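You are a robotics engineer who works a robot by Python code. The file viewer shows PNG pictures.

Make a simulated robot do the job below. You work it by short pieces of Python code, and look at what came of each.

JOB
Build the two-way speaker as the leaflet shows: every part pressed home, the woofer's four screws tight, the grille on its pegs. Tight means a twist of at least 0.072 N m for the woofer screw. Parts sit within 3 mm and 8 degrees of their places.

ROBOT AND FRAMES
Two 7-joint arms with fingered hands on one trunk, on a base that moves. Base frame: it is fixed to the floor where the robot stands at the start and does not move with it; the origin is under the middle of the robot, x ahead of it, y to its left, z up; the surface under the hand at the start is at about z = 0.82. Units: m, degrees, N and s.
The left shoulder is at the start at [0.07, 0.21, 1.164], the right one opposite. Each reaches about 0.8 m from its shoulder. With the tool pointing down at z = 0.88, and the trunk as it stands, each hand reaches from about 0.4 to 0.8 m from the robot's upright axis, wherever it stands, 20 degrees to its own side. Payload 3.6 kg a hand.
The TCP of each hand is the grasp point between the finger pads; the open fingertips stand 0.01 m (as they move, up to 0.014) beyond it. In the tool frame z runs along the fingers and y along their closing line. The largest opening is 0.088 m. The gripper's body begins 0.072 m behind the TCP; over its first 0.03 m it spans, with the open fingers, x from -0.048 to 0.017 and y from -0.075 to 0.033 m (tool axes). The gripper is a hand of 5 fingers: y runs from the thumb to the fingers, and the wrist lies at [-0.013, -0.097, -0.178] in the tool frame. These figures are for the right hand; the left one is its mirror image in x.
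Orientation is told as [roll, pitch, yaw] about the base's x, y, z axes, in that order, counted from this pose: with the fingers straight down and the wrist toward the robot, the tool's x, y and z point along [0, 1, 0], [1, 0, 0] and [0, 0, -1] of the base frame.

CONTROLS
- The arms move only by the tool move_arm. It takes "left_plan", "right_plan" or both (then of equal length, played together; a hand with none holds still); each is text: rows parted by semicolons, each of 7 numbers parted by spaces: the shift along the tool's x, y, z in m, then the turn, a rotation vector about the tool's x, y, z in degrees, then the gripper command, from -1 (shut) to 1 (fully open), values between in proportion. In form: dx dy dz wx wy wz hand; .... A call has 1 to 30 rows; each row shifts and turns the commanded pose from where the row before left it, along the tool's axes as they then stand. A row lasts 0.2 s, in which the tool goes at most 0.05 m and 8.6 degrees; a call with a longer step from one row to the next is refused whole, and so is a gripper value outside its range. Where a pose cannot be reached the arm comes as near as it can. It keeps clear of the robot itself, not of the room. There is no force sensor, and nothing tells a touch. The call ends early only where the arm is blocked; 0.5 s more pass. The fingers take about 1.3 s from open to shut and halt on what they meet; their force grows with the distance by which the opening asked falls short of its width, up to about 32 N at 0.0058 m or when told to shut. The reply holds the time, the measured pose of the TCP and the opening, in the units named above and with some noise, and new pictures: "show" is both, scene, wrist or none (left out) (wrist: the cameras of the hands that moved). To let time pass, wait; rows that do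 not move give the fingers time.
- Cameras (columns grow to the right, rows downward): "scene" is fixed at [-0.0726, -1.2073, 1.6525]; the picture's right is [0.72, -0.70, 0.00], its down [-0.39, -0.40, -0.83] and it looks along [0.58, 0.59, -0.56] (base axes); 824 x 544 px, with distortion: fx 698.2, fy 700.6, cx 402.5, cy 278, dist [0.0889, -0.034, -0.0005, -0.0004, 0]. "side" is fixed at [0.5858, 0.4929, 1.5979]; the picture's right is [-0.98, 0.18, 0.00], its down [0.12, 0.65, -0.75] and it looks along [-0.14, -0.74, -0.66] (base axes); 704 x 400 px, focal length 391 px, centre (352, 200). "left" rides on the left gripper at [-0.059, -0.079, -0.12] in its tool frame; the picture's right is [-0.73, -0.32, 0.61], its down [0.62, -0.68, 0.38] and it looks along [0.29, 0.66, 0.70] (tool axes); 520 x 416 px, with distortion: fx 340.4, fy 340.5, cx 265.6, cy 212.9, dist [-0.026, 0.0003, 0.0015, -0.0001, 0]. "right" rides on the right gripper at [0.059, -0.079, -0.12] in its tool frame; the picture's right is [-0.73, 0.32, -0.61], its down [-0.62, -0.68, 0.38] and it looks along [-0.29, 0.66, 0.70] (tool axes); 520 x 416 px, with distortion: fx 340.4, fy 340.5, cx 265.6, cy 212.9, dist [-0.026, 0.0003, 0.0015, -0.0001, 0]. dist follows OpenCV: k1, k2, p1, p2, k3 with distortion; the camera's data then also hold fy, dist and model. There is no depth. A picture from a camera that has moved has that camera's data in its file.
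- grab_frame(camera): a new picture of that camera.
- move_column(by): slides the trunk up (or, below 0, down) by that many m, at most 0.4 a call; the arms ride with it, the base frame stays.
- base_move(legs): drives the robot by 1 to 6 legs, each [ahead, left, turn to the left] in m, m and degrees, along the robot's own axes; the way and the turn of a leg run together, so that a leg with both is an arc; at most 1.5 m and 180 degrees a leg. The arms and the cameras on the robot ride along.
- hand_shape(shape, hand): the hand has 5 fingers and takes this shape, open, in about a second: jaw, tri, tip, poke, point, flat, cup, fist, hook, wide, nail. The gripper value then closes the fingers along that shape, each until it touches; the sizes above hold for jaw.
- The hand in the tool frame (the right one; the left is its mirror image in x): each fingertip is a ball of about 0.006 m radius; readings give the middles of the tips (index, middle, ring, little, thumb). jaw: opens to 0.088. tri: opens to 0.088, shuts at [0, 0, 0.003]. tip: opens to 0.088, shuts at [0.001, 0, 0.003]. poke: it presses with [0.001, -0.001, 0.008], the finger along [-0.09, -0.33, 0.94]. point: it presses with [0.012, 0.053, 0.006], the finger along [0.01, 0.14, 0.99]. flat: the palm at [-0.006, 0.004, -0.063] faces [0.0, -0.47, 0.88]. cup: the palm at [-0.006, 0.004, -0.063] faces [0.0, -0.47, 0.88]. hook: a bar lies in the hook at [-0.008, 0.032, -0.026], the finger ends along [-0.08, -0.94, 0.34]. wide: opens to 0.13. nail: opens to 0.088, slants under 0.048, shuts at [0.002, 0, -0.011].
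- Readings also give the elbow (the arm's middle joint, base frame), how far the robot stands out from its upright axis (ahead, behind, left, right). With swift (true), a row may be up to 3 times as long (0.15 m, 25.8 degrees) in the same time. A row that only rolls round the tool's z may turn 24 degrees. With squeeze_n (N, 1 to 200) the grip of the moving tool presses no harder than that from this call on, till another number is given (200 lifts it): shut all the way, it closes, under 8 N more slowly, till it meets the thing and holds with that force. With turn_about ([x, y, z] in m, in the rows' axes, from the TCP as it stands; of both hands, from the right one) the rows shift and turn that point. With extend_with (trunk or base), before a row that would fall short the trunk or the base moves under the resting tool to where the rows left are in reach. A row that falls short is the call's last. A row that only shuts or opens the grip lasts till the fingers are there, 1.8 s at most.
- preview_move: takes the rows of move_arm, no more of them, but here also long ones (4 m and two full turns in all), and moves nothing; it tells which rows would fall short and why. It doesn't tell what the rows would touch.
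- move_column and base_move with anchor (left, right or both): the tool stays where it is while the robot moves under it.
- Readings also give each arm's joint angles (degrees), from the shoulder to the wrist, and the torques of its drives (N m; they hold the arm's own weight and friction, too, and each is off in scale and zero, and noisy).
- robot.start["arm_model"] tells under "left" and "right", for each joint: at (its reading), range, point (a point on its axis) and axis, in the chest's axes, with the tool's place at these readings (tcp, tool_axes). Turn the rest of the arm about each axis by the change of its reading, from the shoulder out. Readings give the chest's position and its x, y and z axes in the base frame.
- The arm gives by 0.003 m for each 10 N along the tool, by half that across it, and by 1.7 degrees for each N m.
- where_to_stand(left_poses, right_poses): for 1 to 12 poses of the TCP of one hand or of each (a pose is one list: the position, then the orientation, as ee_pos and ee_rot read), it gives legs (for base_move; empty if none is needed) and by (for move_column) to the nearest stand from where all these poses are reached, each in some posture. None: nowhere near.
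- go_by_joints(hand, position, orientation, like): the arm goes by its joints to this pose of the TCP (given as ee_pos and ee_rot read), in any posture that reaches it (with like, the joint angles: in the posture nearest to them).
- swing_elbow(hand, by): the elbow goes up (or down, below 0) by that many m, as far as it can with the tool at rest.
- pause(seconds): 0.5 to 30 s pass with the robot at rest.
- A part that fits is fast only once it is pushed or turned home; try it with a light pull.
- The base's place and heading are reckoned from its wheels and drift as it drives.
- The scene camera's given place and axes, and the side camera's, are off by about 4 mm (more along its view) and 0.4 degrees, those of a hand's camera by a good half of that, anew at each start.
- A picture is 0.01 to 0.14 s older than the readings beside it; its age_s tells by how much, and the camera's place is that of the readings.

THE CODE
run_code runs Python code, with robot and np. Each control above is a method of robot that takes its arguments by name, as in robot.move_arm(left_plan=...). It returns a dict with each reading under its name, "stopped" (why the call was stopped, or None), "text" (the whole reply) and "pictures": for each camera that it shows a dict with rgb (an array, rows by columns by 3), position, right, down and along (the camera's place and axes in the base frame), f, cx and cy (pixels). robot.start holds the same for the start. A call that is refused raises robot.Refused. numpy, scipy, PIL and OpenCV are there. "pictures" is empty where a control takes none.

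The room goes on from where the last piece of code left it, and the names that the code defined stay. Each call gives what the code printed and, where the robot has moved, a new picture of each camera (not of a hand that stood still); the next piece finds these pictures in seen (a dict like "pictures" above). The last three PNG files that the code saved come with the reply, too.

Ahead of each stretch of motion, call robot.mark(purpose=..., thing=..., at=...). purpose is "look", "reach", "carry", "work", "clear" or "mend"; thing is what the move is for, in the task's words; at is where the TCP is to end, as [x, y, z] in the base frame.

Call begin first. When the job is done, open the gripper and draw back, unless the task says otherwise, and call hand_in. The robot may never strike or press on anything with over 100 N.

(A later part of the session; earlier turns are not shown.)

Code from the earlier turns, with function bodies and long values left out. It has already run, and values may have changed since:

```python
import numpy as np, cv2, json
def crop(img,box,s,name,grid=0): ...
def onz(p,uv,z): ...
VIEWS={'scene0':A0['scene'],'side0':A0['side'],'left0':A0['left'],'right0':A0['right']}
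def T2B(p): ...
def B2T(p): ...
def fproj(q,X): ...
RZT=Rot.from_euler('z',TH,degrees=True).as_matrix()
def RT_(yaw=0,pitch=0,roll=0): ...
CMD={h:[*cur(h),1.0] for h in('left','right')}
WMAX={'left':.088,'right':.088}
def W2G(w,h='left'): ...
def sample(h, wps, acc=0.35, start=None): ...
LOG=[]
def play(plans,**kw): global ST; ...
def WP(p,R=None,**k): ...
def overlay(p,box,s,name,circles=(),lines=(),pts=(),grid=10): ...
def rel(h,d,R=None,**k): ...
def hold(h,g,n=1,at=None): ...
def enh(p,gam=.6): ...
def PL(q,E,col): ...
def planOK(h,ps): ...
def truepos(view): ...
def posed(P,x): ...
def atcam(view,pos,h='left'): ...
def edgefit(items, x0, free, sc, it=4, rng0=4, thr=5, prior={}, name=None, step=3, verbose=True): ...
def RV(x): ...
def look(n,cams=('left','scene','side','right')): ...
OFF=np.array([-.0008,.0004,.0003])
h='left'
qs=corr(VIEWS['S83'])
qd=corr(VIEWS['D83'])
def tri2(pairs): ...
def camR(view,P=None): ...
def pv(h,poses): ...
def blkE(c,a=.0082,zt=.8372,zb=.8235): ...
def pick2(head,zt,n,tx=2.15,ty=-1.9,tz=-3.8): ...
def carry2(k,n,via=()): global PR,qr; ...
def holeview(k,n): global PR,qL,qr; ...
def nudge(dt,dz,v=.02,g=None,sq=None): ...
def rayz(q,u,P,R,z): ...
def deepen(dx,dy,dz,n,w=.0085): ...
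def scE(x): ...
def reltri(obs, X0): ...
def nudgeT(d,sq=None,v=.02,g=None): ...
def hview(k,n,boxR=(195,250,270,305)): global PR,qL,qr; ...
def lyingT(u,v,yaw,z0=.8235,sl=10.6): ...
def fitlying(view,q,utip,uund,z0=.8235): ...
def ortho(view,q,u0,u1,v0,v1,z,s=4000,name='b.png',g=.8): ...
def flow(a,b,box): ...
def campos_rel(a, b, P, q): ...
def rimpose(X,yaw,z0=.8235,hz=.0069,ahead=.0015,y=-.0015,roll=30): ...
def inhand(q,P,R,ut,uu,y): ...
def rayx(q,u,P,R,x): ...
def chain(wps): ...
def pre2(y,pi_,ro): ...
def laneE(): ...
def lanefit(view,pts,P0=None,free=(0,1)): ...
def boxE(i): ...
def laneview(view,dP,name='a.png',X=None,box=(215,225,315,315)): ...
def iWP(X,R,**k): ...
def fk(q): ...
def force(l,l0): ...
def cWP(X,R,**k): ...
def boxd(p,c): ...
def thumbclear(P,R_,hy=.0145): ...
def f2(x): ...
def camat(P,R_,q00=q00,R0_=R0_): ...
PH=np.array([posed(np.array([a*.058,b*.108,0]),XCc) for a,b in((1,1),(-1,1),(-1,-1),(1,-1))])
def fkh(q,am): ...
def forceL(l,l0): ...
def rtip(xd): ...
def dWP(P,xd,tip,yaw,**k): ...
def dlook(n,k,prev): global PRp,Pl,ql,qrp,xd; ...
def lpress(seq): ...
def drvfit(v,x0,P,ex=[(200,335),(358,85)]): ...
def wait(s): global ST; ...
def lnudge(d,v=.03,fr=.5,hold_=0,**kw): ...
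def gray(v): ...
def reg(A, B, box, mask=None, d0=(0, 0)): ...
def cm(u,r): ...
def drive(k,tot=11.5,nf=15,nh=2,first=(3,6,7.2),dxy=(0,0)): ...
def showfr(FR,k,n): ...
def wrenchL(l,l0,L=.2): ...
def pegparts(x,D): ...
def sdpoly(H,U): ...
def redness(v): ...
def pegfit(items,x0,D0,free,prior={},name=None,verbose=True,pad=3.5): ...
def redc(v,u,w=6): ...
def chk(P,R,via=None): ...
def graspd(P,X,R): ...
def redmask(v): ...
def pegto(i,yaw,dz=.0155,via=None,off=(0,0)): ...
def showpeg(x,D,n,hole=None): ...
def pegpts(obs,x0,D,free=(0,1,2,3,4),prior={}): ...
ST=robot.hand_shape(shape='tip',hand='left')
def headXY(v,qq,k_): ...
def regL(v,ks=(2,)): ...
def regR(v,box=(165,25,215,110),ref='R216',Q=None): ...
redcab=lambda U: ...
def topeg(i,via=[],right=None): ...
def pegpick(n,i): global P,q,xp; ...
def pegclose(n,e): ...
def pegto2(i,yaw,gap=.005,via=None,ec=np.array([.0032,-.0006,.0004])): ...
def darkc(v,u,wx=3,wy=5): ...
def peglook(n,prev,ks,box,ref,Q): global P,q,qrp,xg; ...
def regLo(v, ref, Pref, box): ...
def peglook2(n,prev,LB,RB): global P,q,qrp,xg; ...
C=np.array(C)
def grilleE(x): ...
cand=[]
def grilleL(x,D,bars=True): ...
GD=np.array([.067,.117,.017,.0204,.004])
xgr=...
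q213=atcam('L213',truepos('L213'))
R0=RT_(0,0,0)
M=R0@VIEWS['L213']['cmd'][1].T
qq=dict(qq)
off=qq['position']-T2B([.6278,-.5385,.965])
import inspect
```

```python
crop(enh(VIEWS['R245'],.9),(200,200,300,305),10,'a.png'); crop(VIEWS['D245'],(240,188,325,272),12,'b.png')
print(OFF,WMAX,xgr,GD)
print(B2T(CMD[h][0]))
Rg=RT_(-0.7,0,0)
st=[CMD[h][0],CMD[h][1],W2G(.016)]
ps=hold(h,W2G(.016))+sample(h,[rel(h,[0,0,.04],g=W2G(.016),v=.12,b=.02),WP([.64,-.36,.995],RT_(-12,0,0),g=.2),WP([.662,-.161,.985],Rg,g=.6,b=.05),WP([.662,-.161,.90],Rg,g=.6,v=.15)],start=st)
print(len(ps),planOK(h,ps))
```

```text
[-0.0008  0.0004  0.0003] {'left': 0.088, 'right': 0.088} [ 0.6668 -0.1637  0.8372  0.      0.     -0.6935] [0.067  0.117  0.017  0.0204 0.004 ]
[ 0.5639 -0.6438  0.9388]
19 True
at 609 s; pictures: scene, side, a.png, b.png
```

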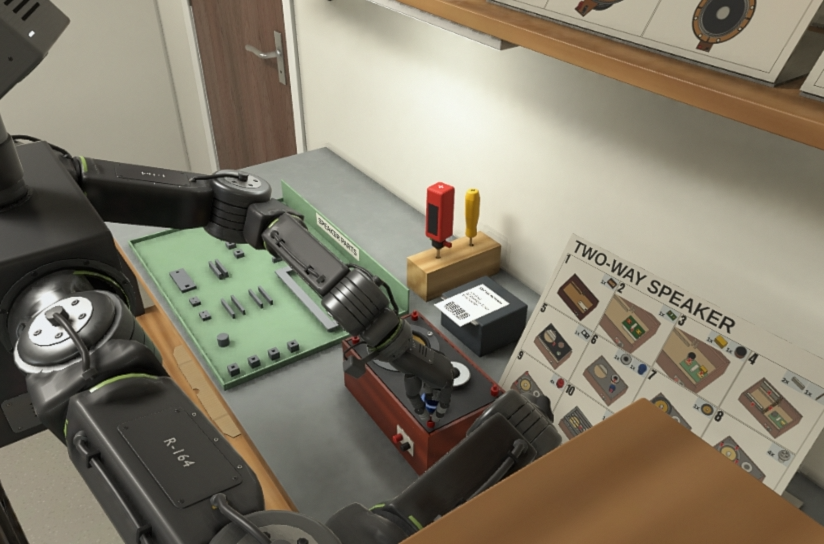

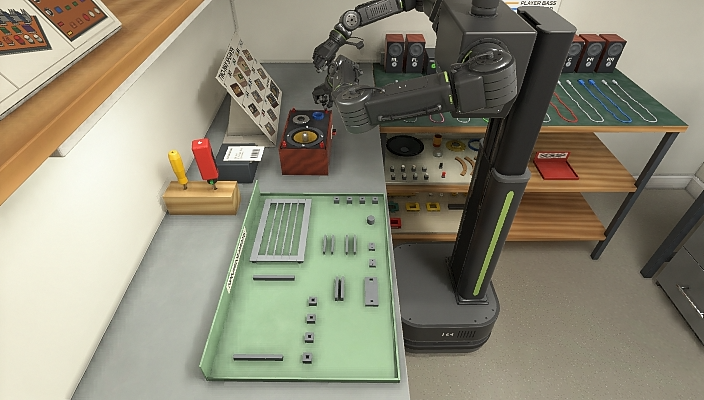

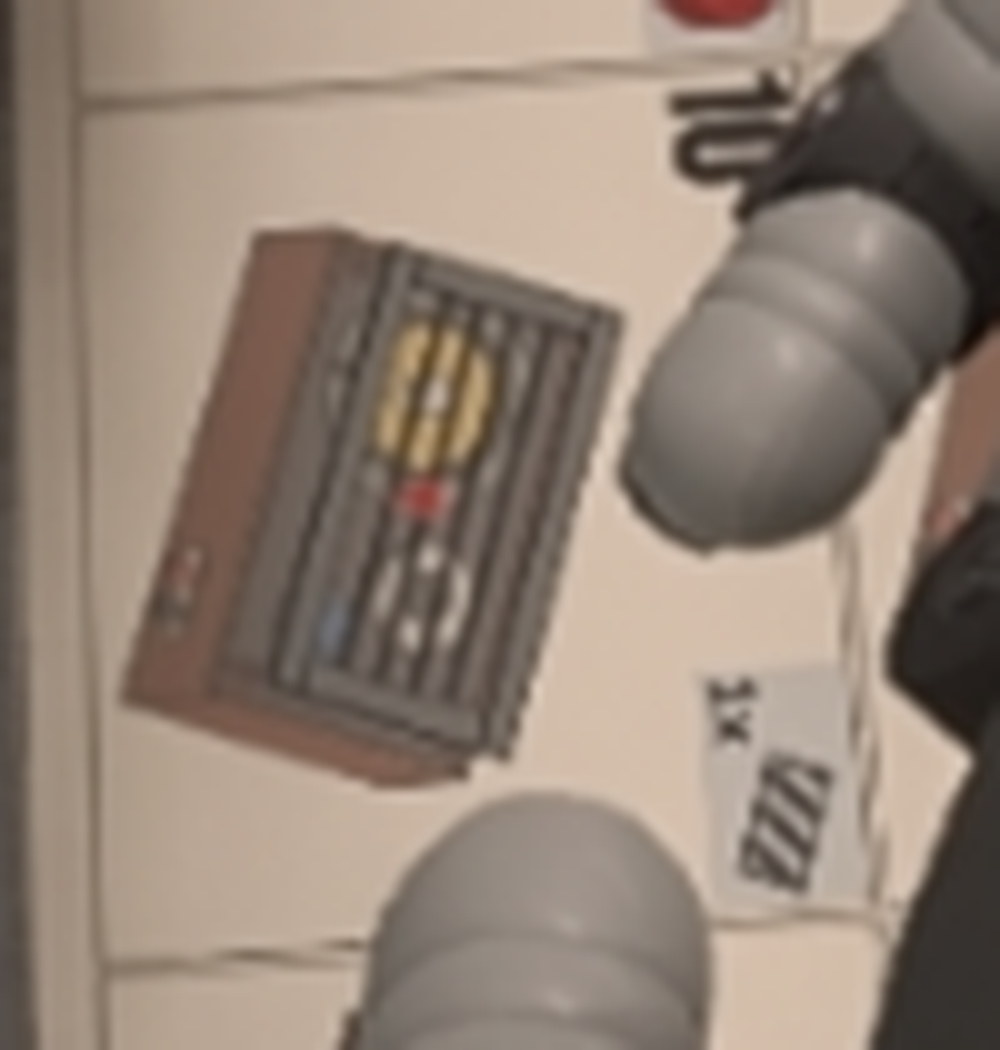

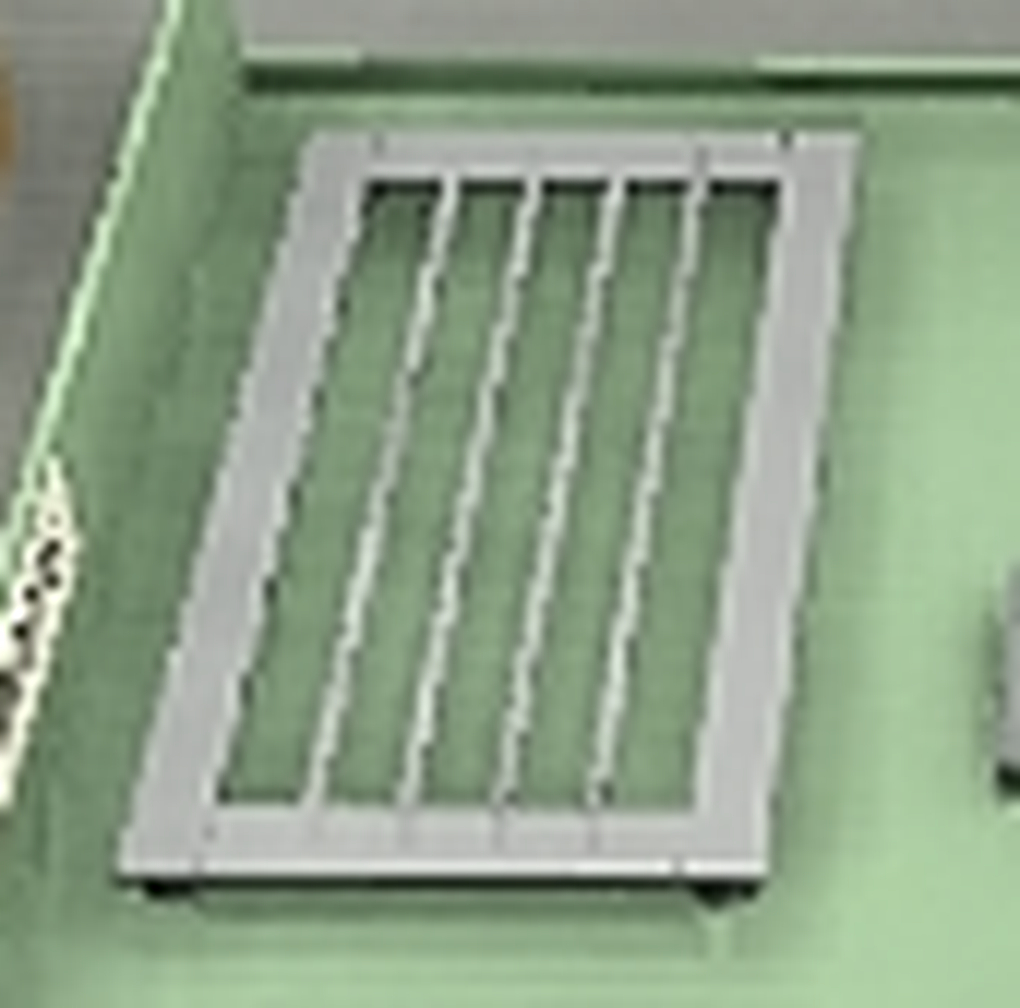

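```python
robot.mark(purpose='clear',thing='fourth grille peg',at=list(CMD[h][0]+[0,0,.04]))
play({h:hold(h,W2G(.016))})
Rg=RT_(-0.7,0,0)
ps=sample(h,[rel(h,[0,0,.045],g=W2G(.018),v=.12,b=.018),WP([.635,-.38,.995],RT_(-14,0,0),g=.2),WP([.662,-.161,.985],Rg,g=.8,b=.06),WP([.662,-.161,.895],Rg,g=1.,v=.15)])
if planOK(h,ps):
    robot.mark(purpose='reach',thing='grille',at=list(T2B([.662,-.161,.84])))
    play({h:ps})
    ST=robot.hand_shape(shape='tri',hand='left'); LOG.append({k_:v for k_,v in ST.items() if k_!='pictures'}); CMD[h][2]=1.
    print(ST['left_fingertips'],ST['left_width'])
    look(246)
    crop(enh(VIEWS['L246'],.8),(0,0,520,416),2.4,'a.png'); crop(enh(VIEWS['R246'],.7),(60,0,300,192),5,'b.png')
```

```text
TEXT: ["left joints allow a turn about the tool's z of: [90.0, -50.0]"]
left t 610.5 T [ 0.5687 -0.6436  0.9384] rpy [ -3.1  -2.3 -39.8] err mm [ 4.7  0.2 -0.4] deg [-0.3 -0.4 -9.7] w 0.0156 chest 1.2326 
   q [71.3, -4.8, -92.0, 83.2, 40.8, -60.7, 58.0] 
   tq [16.95, -3.11, 4.66, 1.18, -0.35, 0.34, 0.06] stopped None
TEXT: ["left joints allow a turn about the tool's z of: [100.0, -120.0]"]
left t 614.8 T [ 0.6633 -0.159   0.8924] rpy [ -0.6   0.1 -10.4] err mm [ 1.3  2.  -2.6] deg [-0.6  0.2 -9.7] w 0.0834 chest 1.2305 
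   q [66.6, 58.5, -88.1, 97.8, 49.5, -43.6, 44.3] 
   tq [15.18, 3.1, 4.89, 0.99, -0.24, 0.36, 0.1] stopped None
[[-0.0073, 0.0489, 0.0023], [0.0084, 0.0452, 0.004], [0.0212, -0.0053, -0.0468], [0.0307, -0.0055, -0.0519], [0.0003, -0.0493, 0.0006]] 0.0846
L246 tool by cam pose [ 0.6638 -0.1599  0.8921] minus cmd [ 1.8  1.1 -2.9] [-0.28  0.13  0.18]
R246 tool by cam pose [ 0.5943 -0.8042  0.997 ] minus cmd [-0.7  0.8  2. ] [-0.1  -0.14 -0.03]
at 616 s; pictures: scene, left, side, a.png, b.png
```

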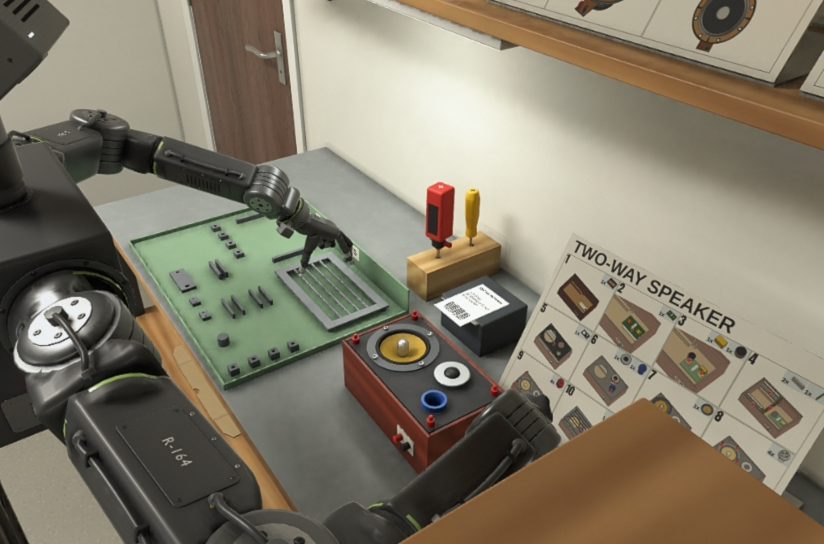

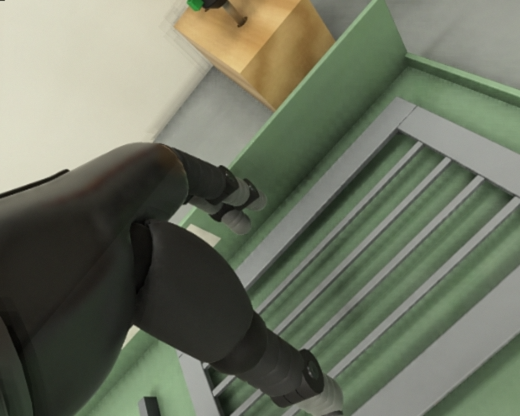

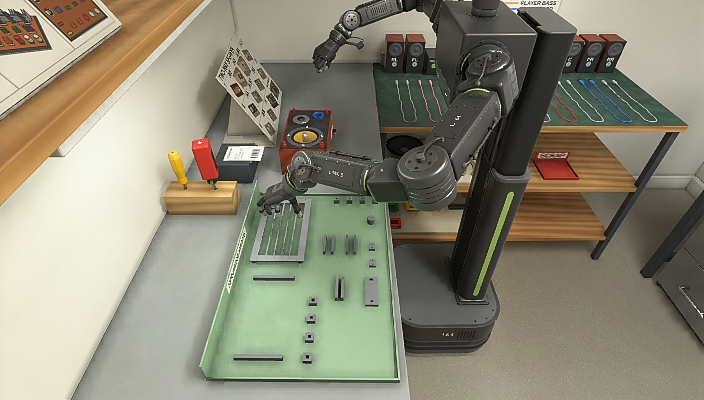

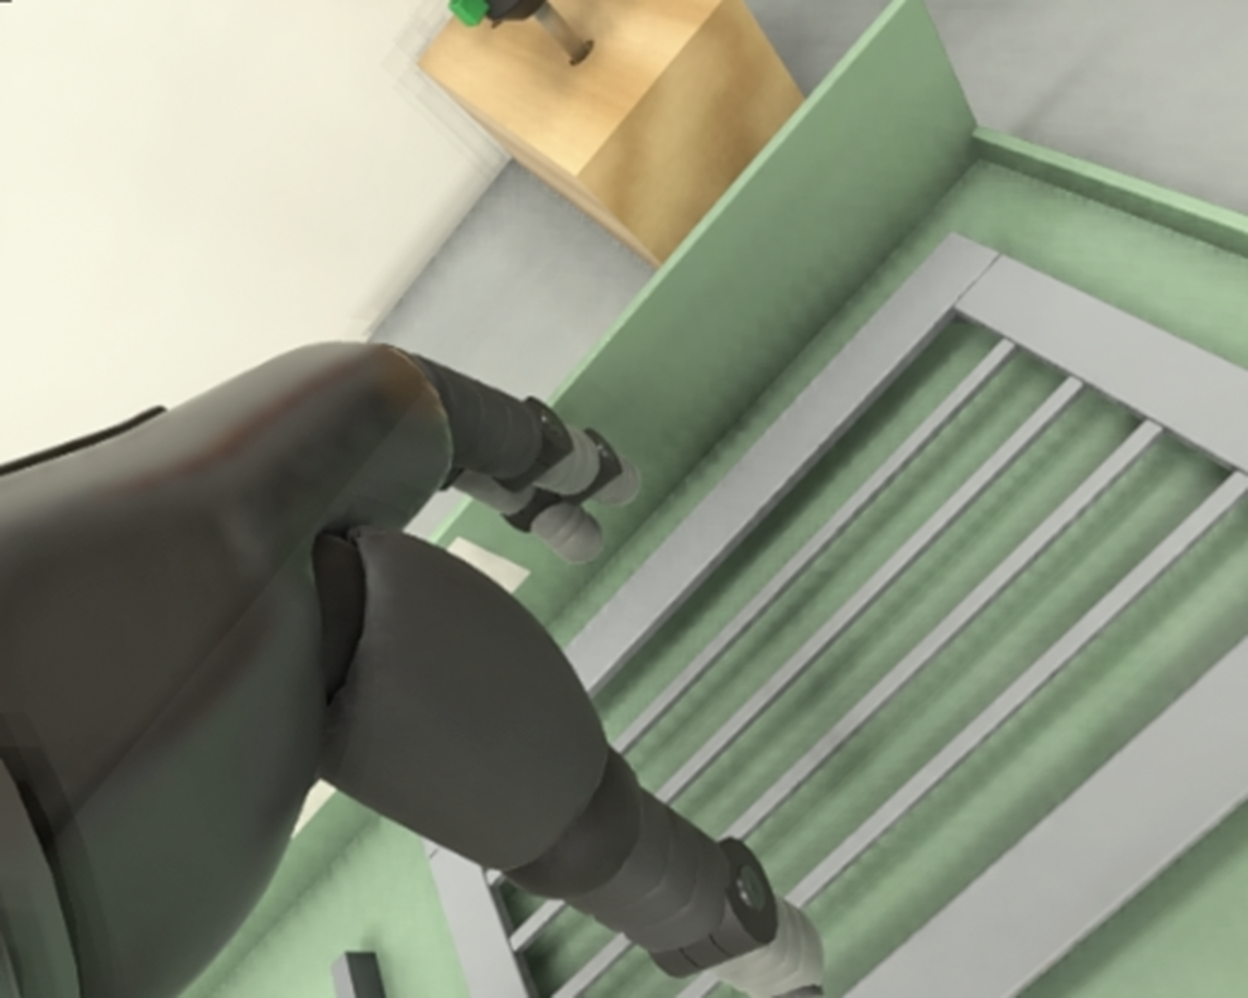

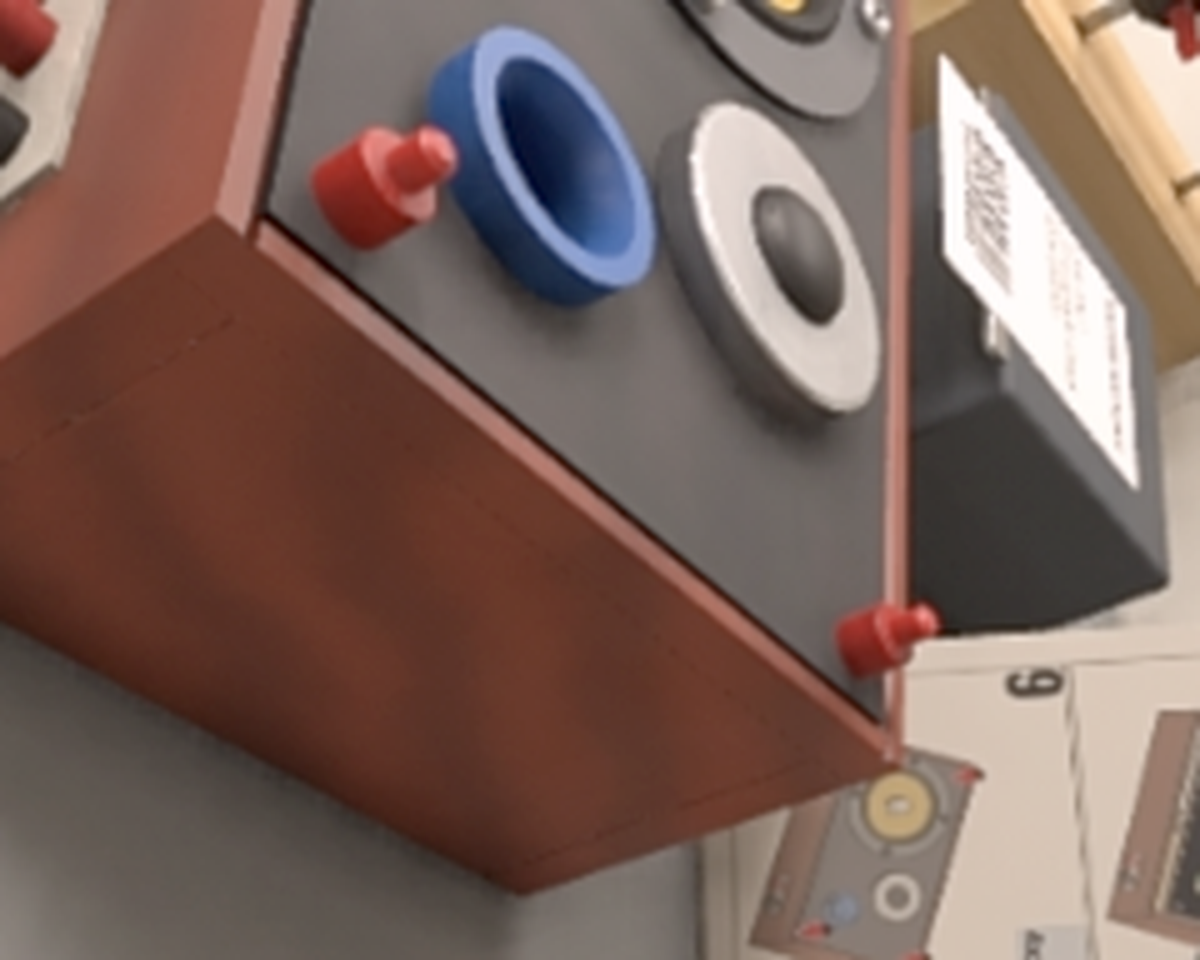

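```python
Pg=truepos('L246'); q=atcam('L246',Pg); print(Pg)
x0=xgr.copy(); x0[:2]=[.664,-.161]
overlay(enh(VIEWS['L246'],.8),(0,0,520,416),2.6,'a.png',lines=PL(q,grilleL(x0,GD),(0,255,255)),grid=20)
for u in [(397,97),(398,127),(202,363),(416,106)]:
    print(u,B2T(onz(q,u,.8372)))
```

```text
[ 0.6635 -0.1602  0.8925]
(397, 97) [ 0.7303 -0.2777  0.8372]
(398, 127) [ 0.7133 -0.2613  0.8372]
(202, 363) [ 0.7001 -0.061   0.8372]
(416, 106) [ 0.714  -0.2775  0.8372]
at 616 s; pictures: a.png
```

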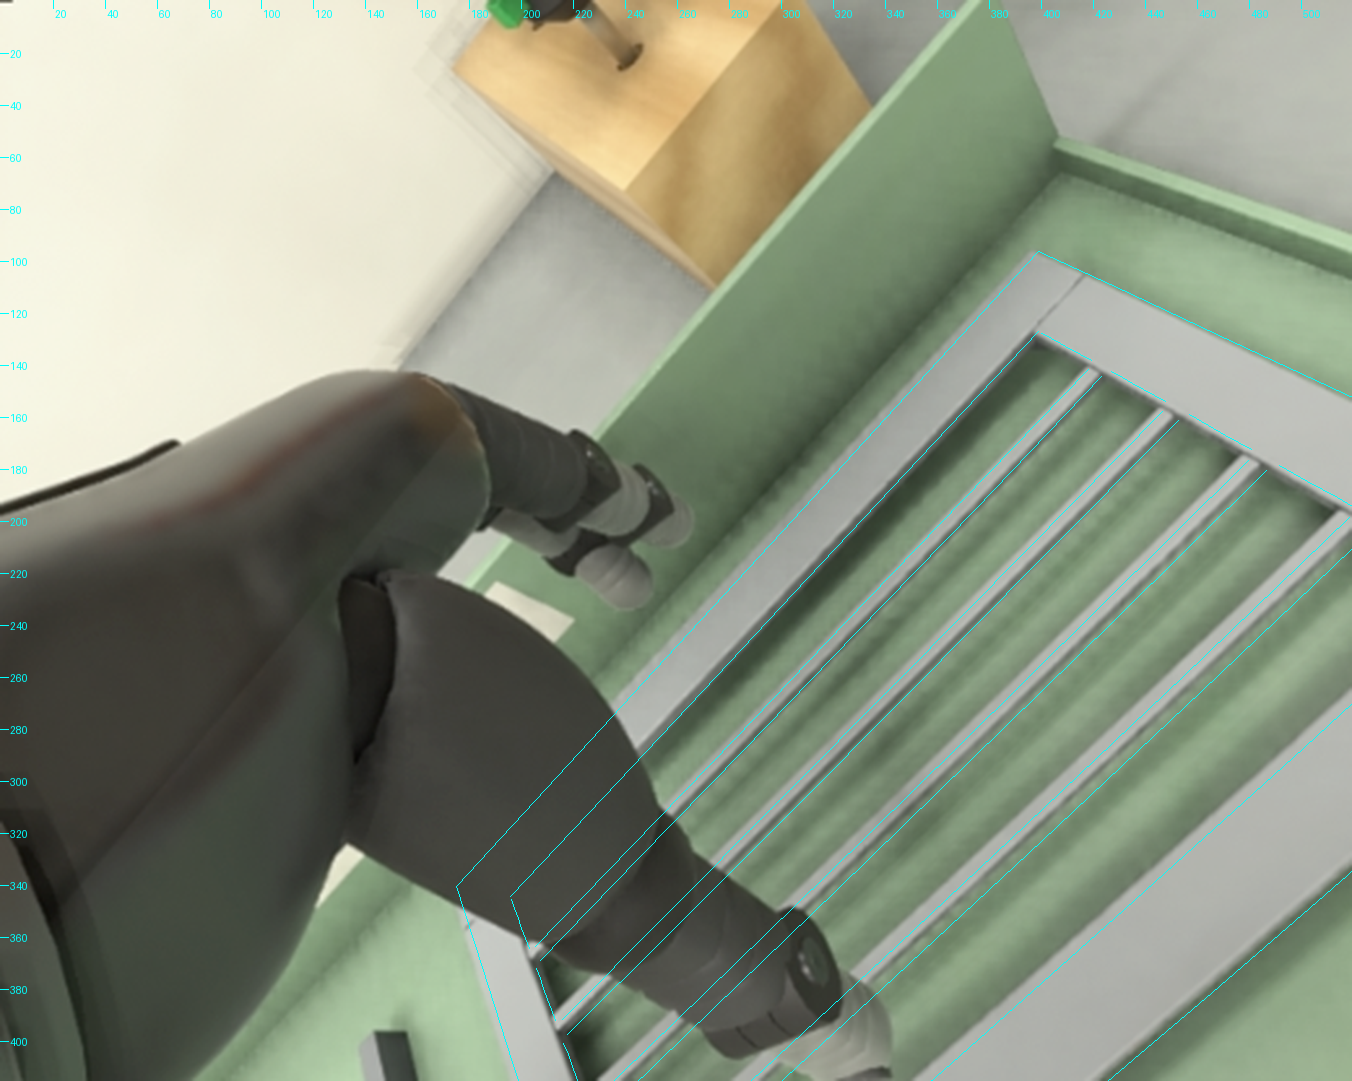

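```python
handm=[[(0,190),(140,138),(185,148),(250,175),(270,200),(250,238),(240,275),(268,322),(312,348),(345,385),(348,416),(0,416)]]
handm=[[(0,190),(140,138),(185,148),(250,175),(270,200),(250,238),(240,275),(268,322),(312,348),(345,385),(348,416),(290,416),(258,392),(205,365),(135,330),(70,416),(0,416)]]
def grilleL2(x,D,cam,th=.004,tb=.004):
    # top edges, plus the lower edges of side faces that look at the camera
    a,b,fw,bp,bw=D[:5]; L=[]; c=RV(x).T@(cam-x[:3])
    A,B=a-fw,b-fw
    def face(p0,p1,n,t):
        L.append([[*p0,0],[*p1,0]])
        if t>0 and np.dot(c[:2]-np.array(p0),n)>.03: L.append([[*p0,-t],[*p1,-t]])
    for s in(-1,1):
        face((s*a,-b),(s*a,b),(s,0),th); face((-a,s*b),(a,s*b),(0,s),th); face((s*A,-B+.004),(s*A,B-.004),(-s,0),th)
    xs=[-A]+[(j-1.5)*bp+s*bw/2 for j in range(4) for s in(-1,1)]+[A]
    for j in range(5):
        for sg in(-1,1): face((xs[2*j]+.003,sg*B),(xs[2*j+1]-.003,sg*B),(0,-sg),0)
    for j,xx in enumerate(xs[1:-1]): face((xx,-B+.004),(xx,B-.004),(-1 if j%2==0 else 1,0),tb)
    return posed(np.array(L,float),x)
camp=B2T(q['position']); print(camp)
crop(enh(VIEWS['L246'],.8),(380,80,520,240),8,'b.png',10)
y0=np.r_[.6652,-.1608,.8372,0,0,-.7,.0665,.1165,.0165,.0198,.0035,.004,.003]
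sc=[.001]*3+[1]*3+[.001]*7
y=edgefit([dict(view='L246',cam=q,lines=lambda y:grilleL2(y[:6],y[6:11],camp,0,0),mask=handm)],y0,[0,1,5,6,7,8,9,10],sc,rng0=3,name='a.png')
```

```text
[ 0.5763 -0.2044  1.0113]
edgefit [ 666.   -159.4    -1.01   67.82  117.93   17.69   19.94    3.66] n 841 med 0.11 sd [0.05 0.2  0.05 0.11 0.2  0.14 0.04 0.08]
at 616 s; pictures: b.png, a.png
```

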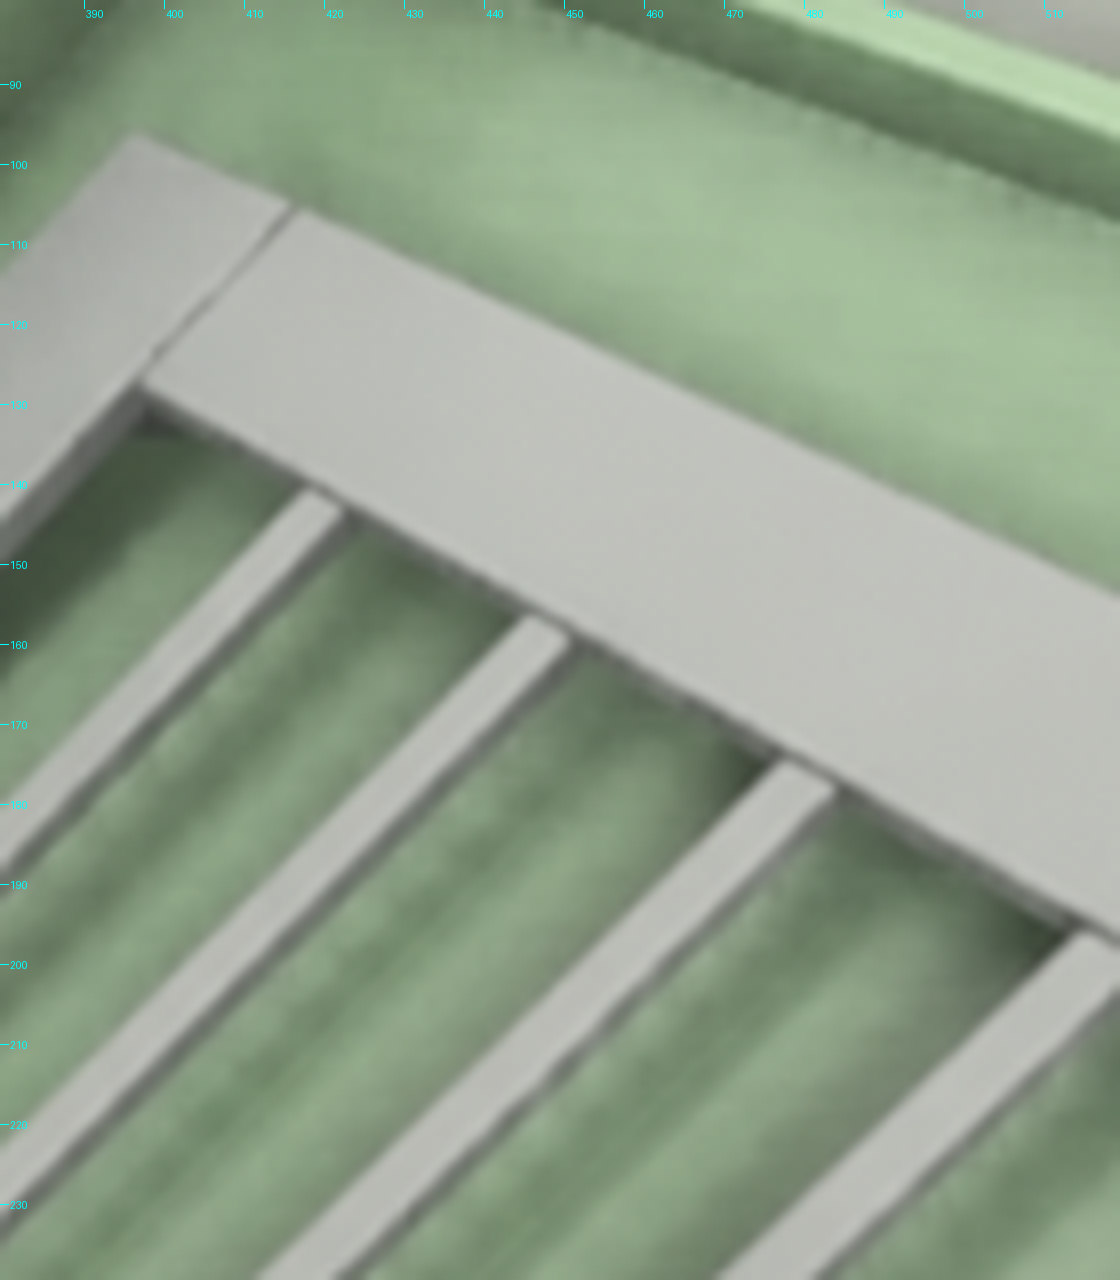

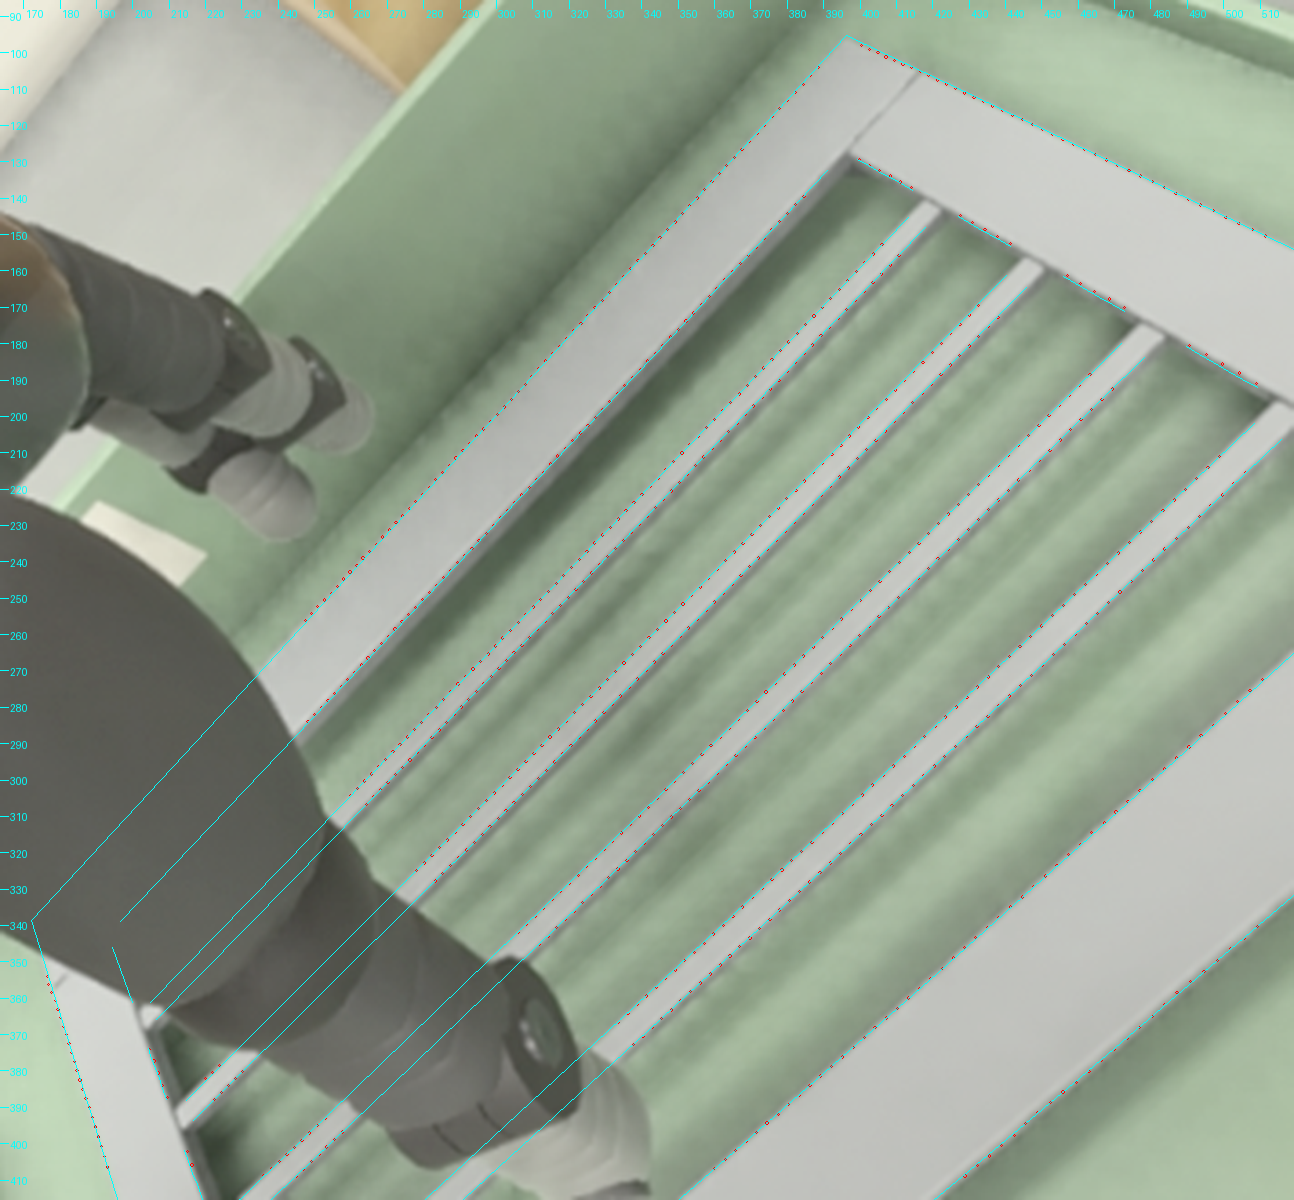

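```python
GD2=y[6:11].copy(); xg=y[:6].copy()
offL=Pg-B2T(CMD[h][0]); print(offL*1000)
Rg=RT_(-1.2,0,.3)
tgt=np.array([.6656,-.1596,.8525])
ps=sample(h,[WP(tgt-offL+[0,0,.012],Rg,g=W2G(.070),v=.1,b=.005),WP(tgt-offL,Rg,g=W2G(.070),v=.06)])
play({h:ps})
print(np.array(ST['left_fingertips'])*1000)
look(247,('left',))
P1=truepos('L247'); q=atcam('L247',P1); camp=B2T(q['position']); print(P1)
overlay(enh(VIEWS['L247'],.8),(0,0,520,416),2.6,'a.png',lines=PL(q,grilleL2(xg,GD2,camp,0,0),(0,255,255)),grid=20)
```

```text
[ 1.4699  0.751  -2.5085]
TEXT: ["left joints allow a turn about the tool's z of: [10.0, -130.0]"]
left t 617.1 T [ 0.6669 -0.1591  0.8516] rpy [  0.    0.1 -10.9] err mm [ 2.8  1.3 -3.4] deg [-0.3  0.1 -9.7] w 0.0725 chest 1.2305 
   q [62.5, 55.6, -88.6, 92.8, 45.9, -39.4, 44.8] 
   tq [15.17, 3.69, 4.65, 1.12, -0.28, 0.37, 0.14] stopped None
[[ -7.1  43.2   3.9]
 [  7.6  39.7   4.4]
 [ 21.4  -6.1 -47.6]
 [ 30.2  -7.  -52.7]
 [ -0.3 -38.1   3.3]]
L247 tool by cam pose [ 0.6652 -0.1604  0.8523] minus cmd [ 1.1 -0.1 -2.7] [-0.15  0.1   0.16]
[ 0.6659 -0.1605  0.8521]
at 617 s; pictures: scene, left, side, a.png
```

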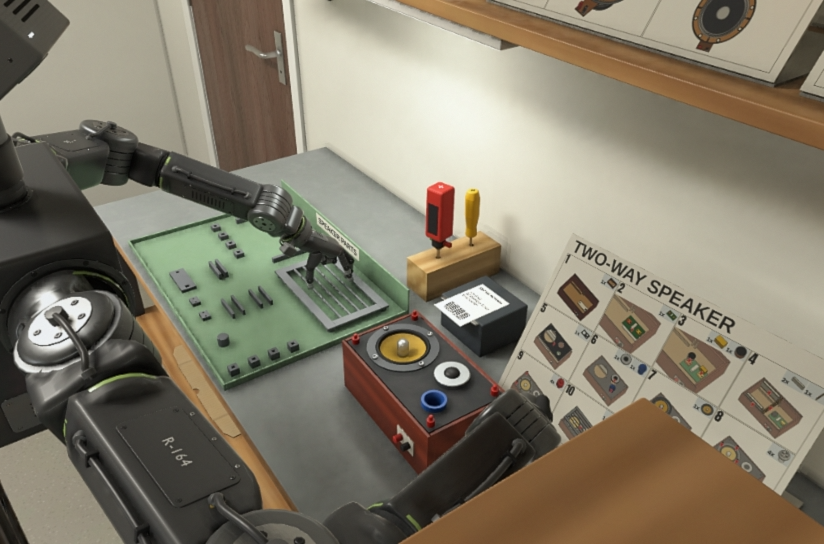

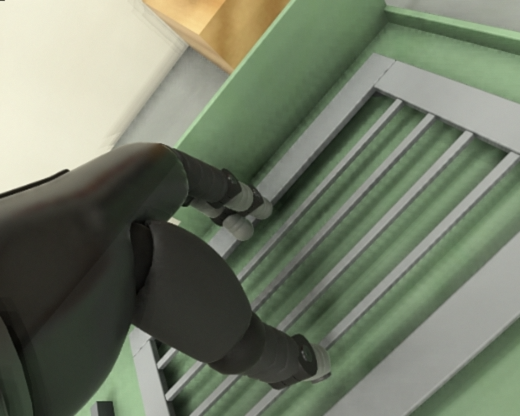

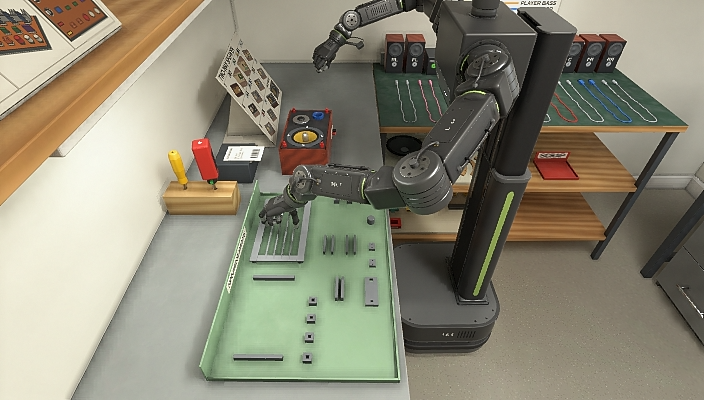

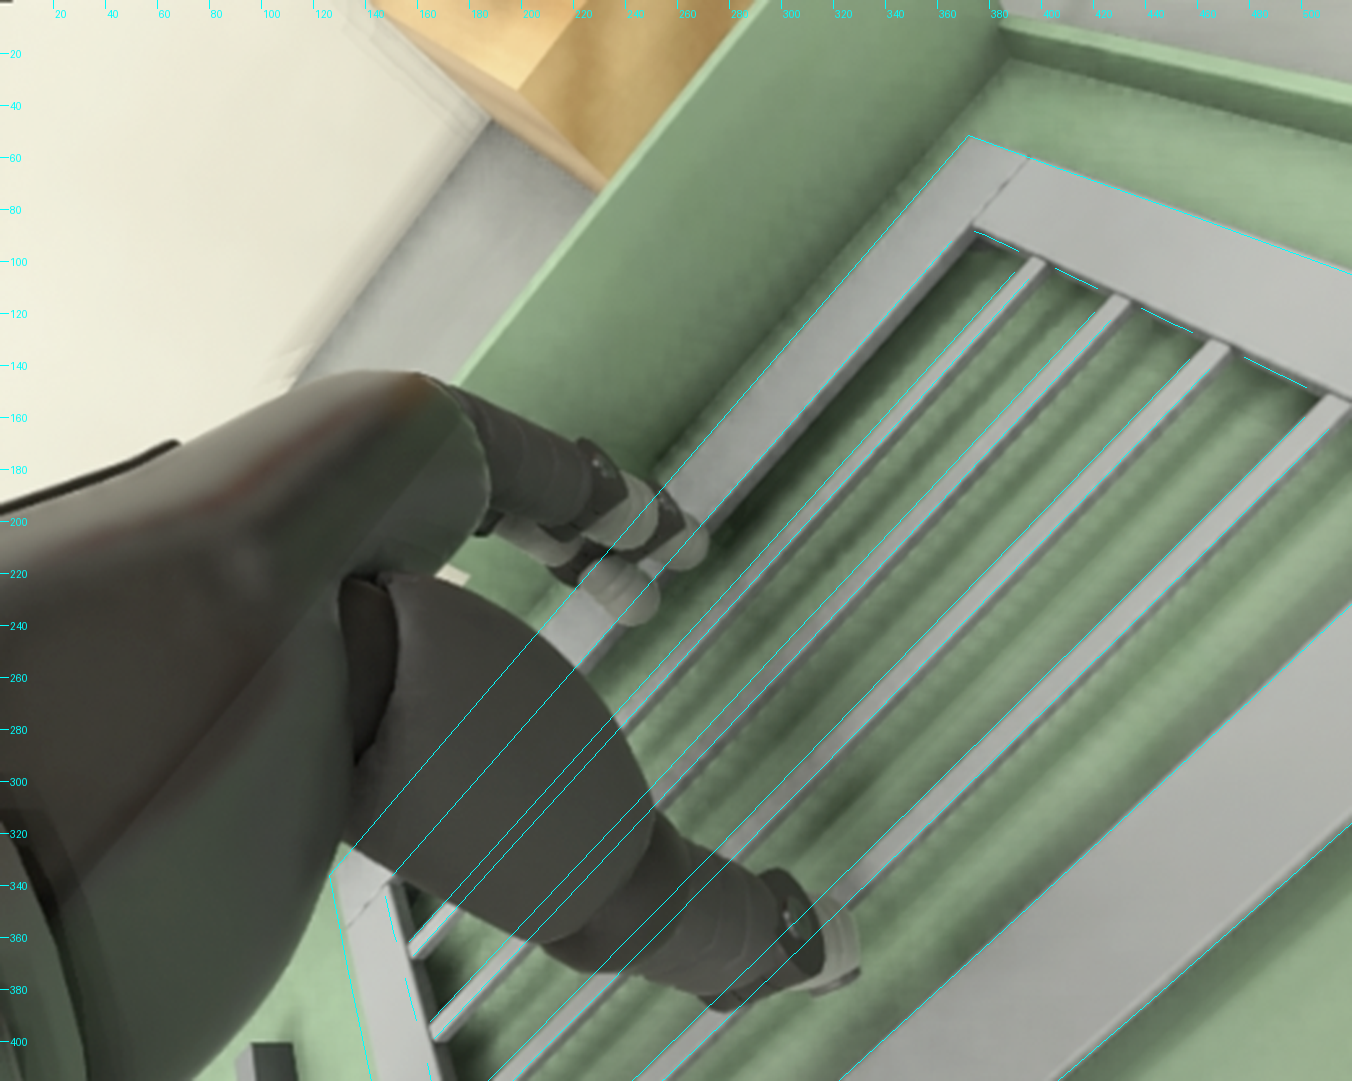

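```python
handm2=[[(0,190),(140,138),(185,148),(250,178),(276,205),(255,243),(240,275),(260,316),(305,330),(334,362),(333,385),(275,392),(205,366),(135,327),(70,416),(0,416)]]
def grilleL3(y,cam,sides=True):
    x=y[:6]; a,b,fw,bp,bw,th,tb,db=y[6:14]; L=[]; c=RV(x).T@(cam-x[:3]); A,B=a-fw,b-fw
    def face(p0,p1,n,t,z0=0):
        L.append([[*p0,z0],[*p1,z0]])
        if sides and t>0 and np.dot(c[:2]-np.array(p0),n)>.075: L.append([[*p0,z0-t],[*p1,z0-t]])
    for s in(-1,1):
        face((s*a,-b),(s*a,b),(s,0),th); face((-a,s*b),(a,s*b),(0,s),th); face((s*A,-B+.004),(s*A,B-.004),(-s,0),th)
    xs=[-A]+[(j-1.5)*bp+s*bw/2 for j in range(4) for s in(-1,1)]+[A]
    for j in range(5):
        for sg in(-1,1): face((xs[2*j]+.003,sg*B),(xs[2*j+1]-.003,sg*B),(0,-sg),0)
    for j,xx in enumerate(xs[1:-1]): face((xx,-B+.004),(xx,B-.004),(-1 if j%2==0 else 1,0),tb,-db)
    return posed(np.array(L,float),x)
q6=atcam('L246',Pg); c6=B2T(q6['position'])
y0=np.r_[xg,GD2,.004,.003,.0005]; sc=[.001]*3+[1]*3+[.001]*8
its=[dict(view='L247',cam=q,lines=lambda y:grilleL3(y,camp,False),mask=handm2),dict(view='L246',cam=q6,lines=lambda y:grilleL3(y,c6,False),mask=handm)]
y=edgefit(its,y0,[0,1,2,5,6,7,8,9,10,13],sc,rng0=2)
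y1=edgefit(its[:1],y,[0,1,2,3,4,5],sc,rng0=2,name='a.png')
y2=edgefit(its[:1],y,[0,1,5,6,7,8,9,10,13],sc,rng0=2)
Rt=RZT.T@VIEWS['L247']['tool'][1]
tips=np.array(ST['left_fingertips'])[[0,1,4]]; TT=P1+tips@Rt.T
print('tips in grille',((TT-y1[:3])@RV(y1)*1000).round(1)); print(fproj(q,T2B(TT)).round(1))
crop(enh(VIEWS['L247'],.6),(215,170,345,400),5,'b.png',10)
```

```text
edgefit [ 667.64 -159.5   834.14   -0.96   69.07  119.7    18.15   20.28    3.75    0.27] n 1624 med 0.12 sd [0.22 0.22 0.39 0.04 0.18 0.38 0.11 0.06 0.06 0.11]
edgefit [ 667.75 -160.3   833.89    0.3    -0.13   -0.72] n 782 med 0.09 sd [0.14 0.33 0.25 0.17 0.22 0.1 ]
edgefit [ 667.57 -159.75   -0.9    69.01  119.69   18.21   20.24    3.75    0.23] n 780 med 0.1 sd [0.09 0.15 0.05 0.11 0.15 0.12 0.04 0.08 0.14]
tips in grille [[ 39.4 -14.8  14.2]
 [ 38.6   0.3  13.6]
 [-39.4   6.3  15. ]]
[[261.  206.2]
 [244.  228.3]
 [315.1 360.8]]
at 617 s; pictures: a.png, b.png
```

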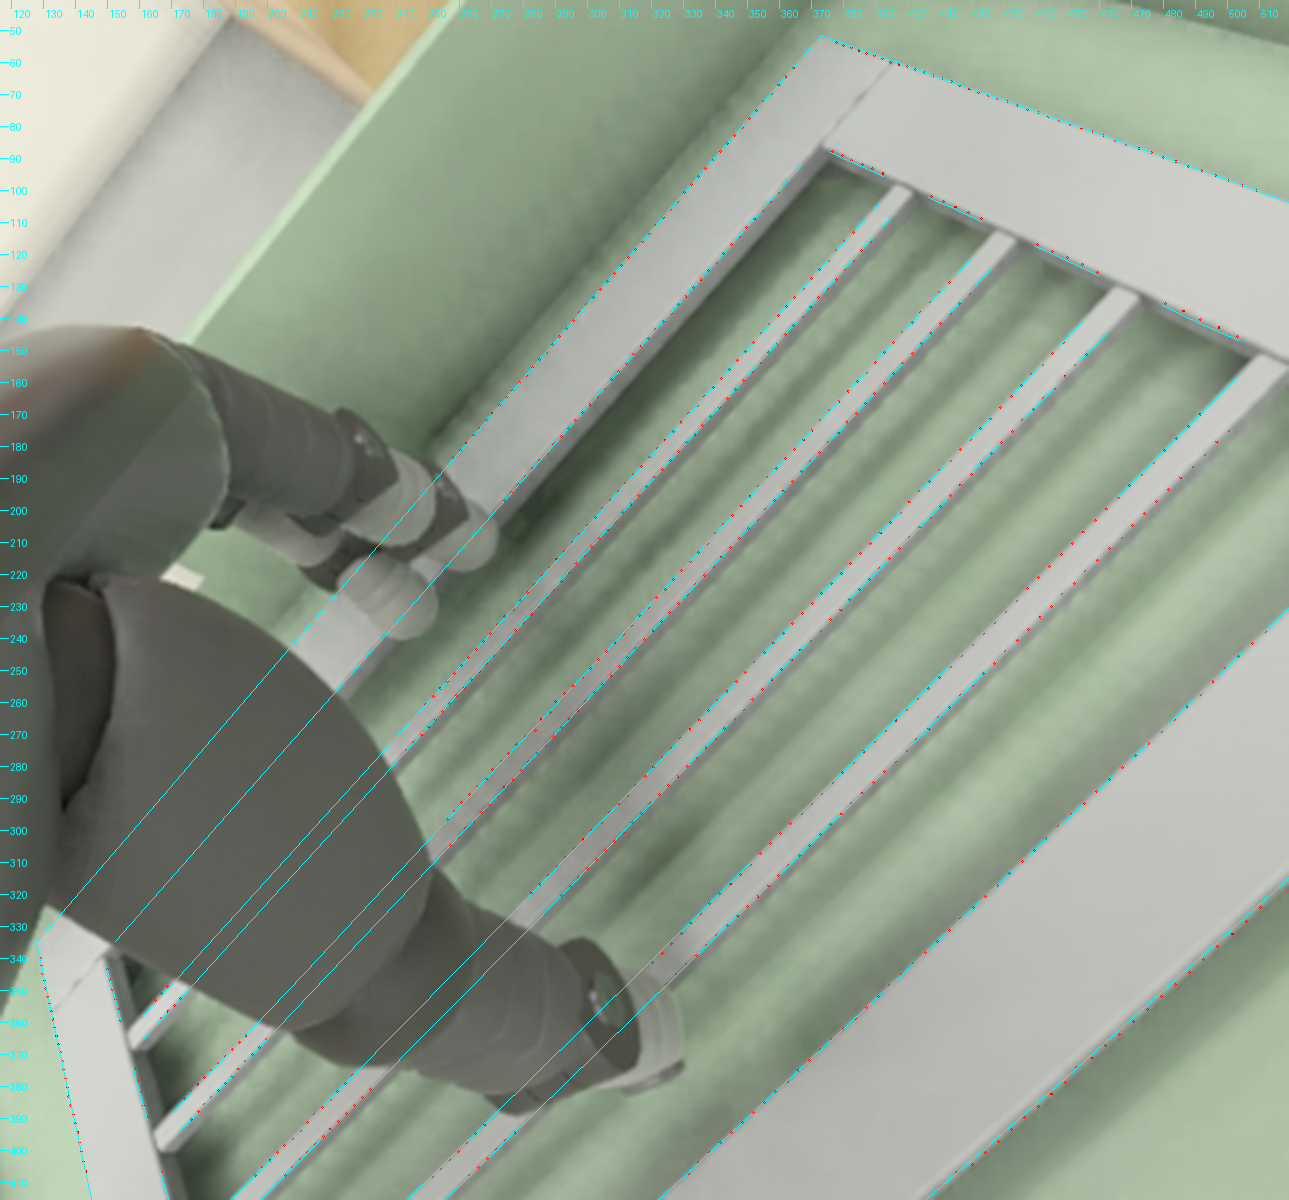

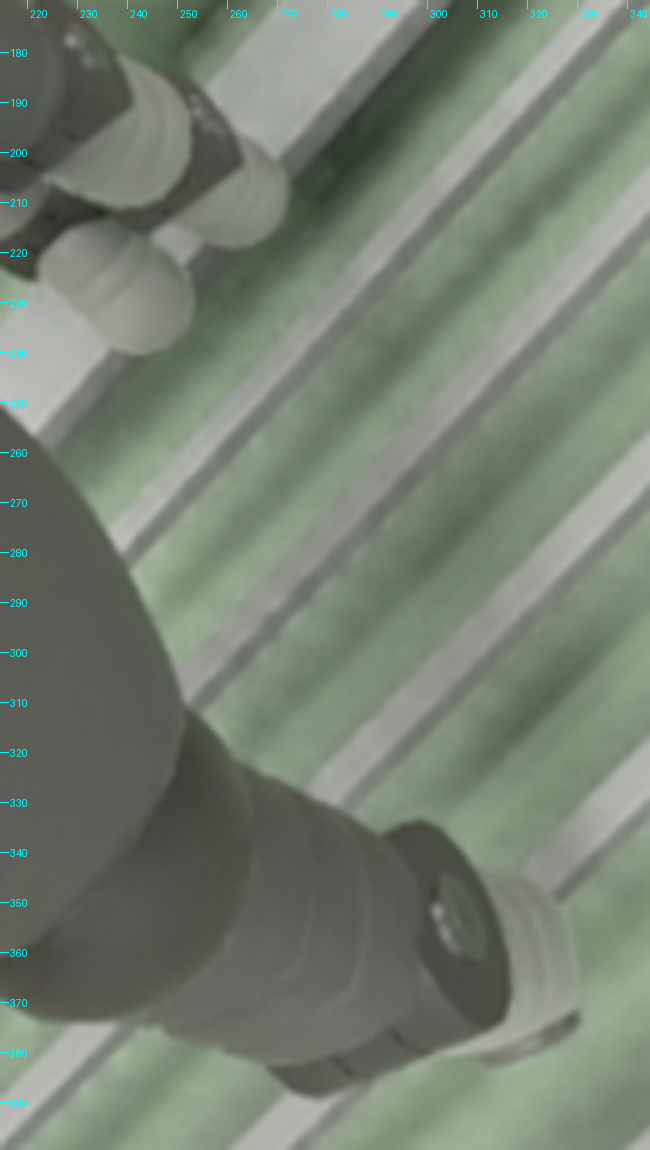

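```python
print(ST['left_ee_rot']); print(CMD[h][1].round(3)); print(RT_(0).round(3)); print(RZT.round(3)); print(VIEWS['L247']['tool'][1].round(3)); print(T2B([1,0,0]))
```

```text
[0.0, 0.1, -20.8]
[[ 0.359  0.934  0.001]
 [ 0.934 -0.359  0.005]
 [ 0.005 -0.001 -1.   ]]
[[ 0.339  0.941  0.   ]
 [ 0.941 -0.339  0.   ]
 [ 0.     0.    -1.   ]]
[[ 0.985  0.172  0.   ]
 [-0.172  0.985 -0.   ]
 [-0.     0.     1.   ]]
[[ 0.356  0.934 -0.001]
 [ 0.934 -0.356  0.003]
 [ 0.002 -0.002 -1.   ]]
[ 0.9851 -0.172   0.    ]
at 617 s; pictures: none, as the robot has not moved
```

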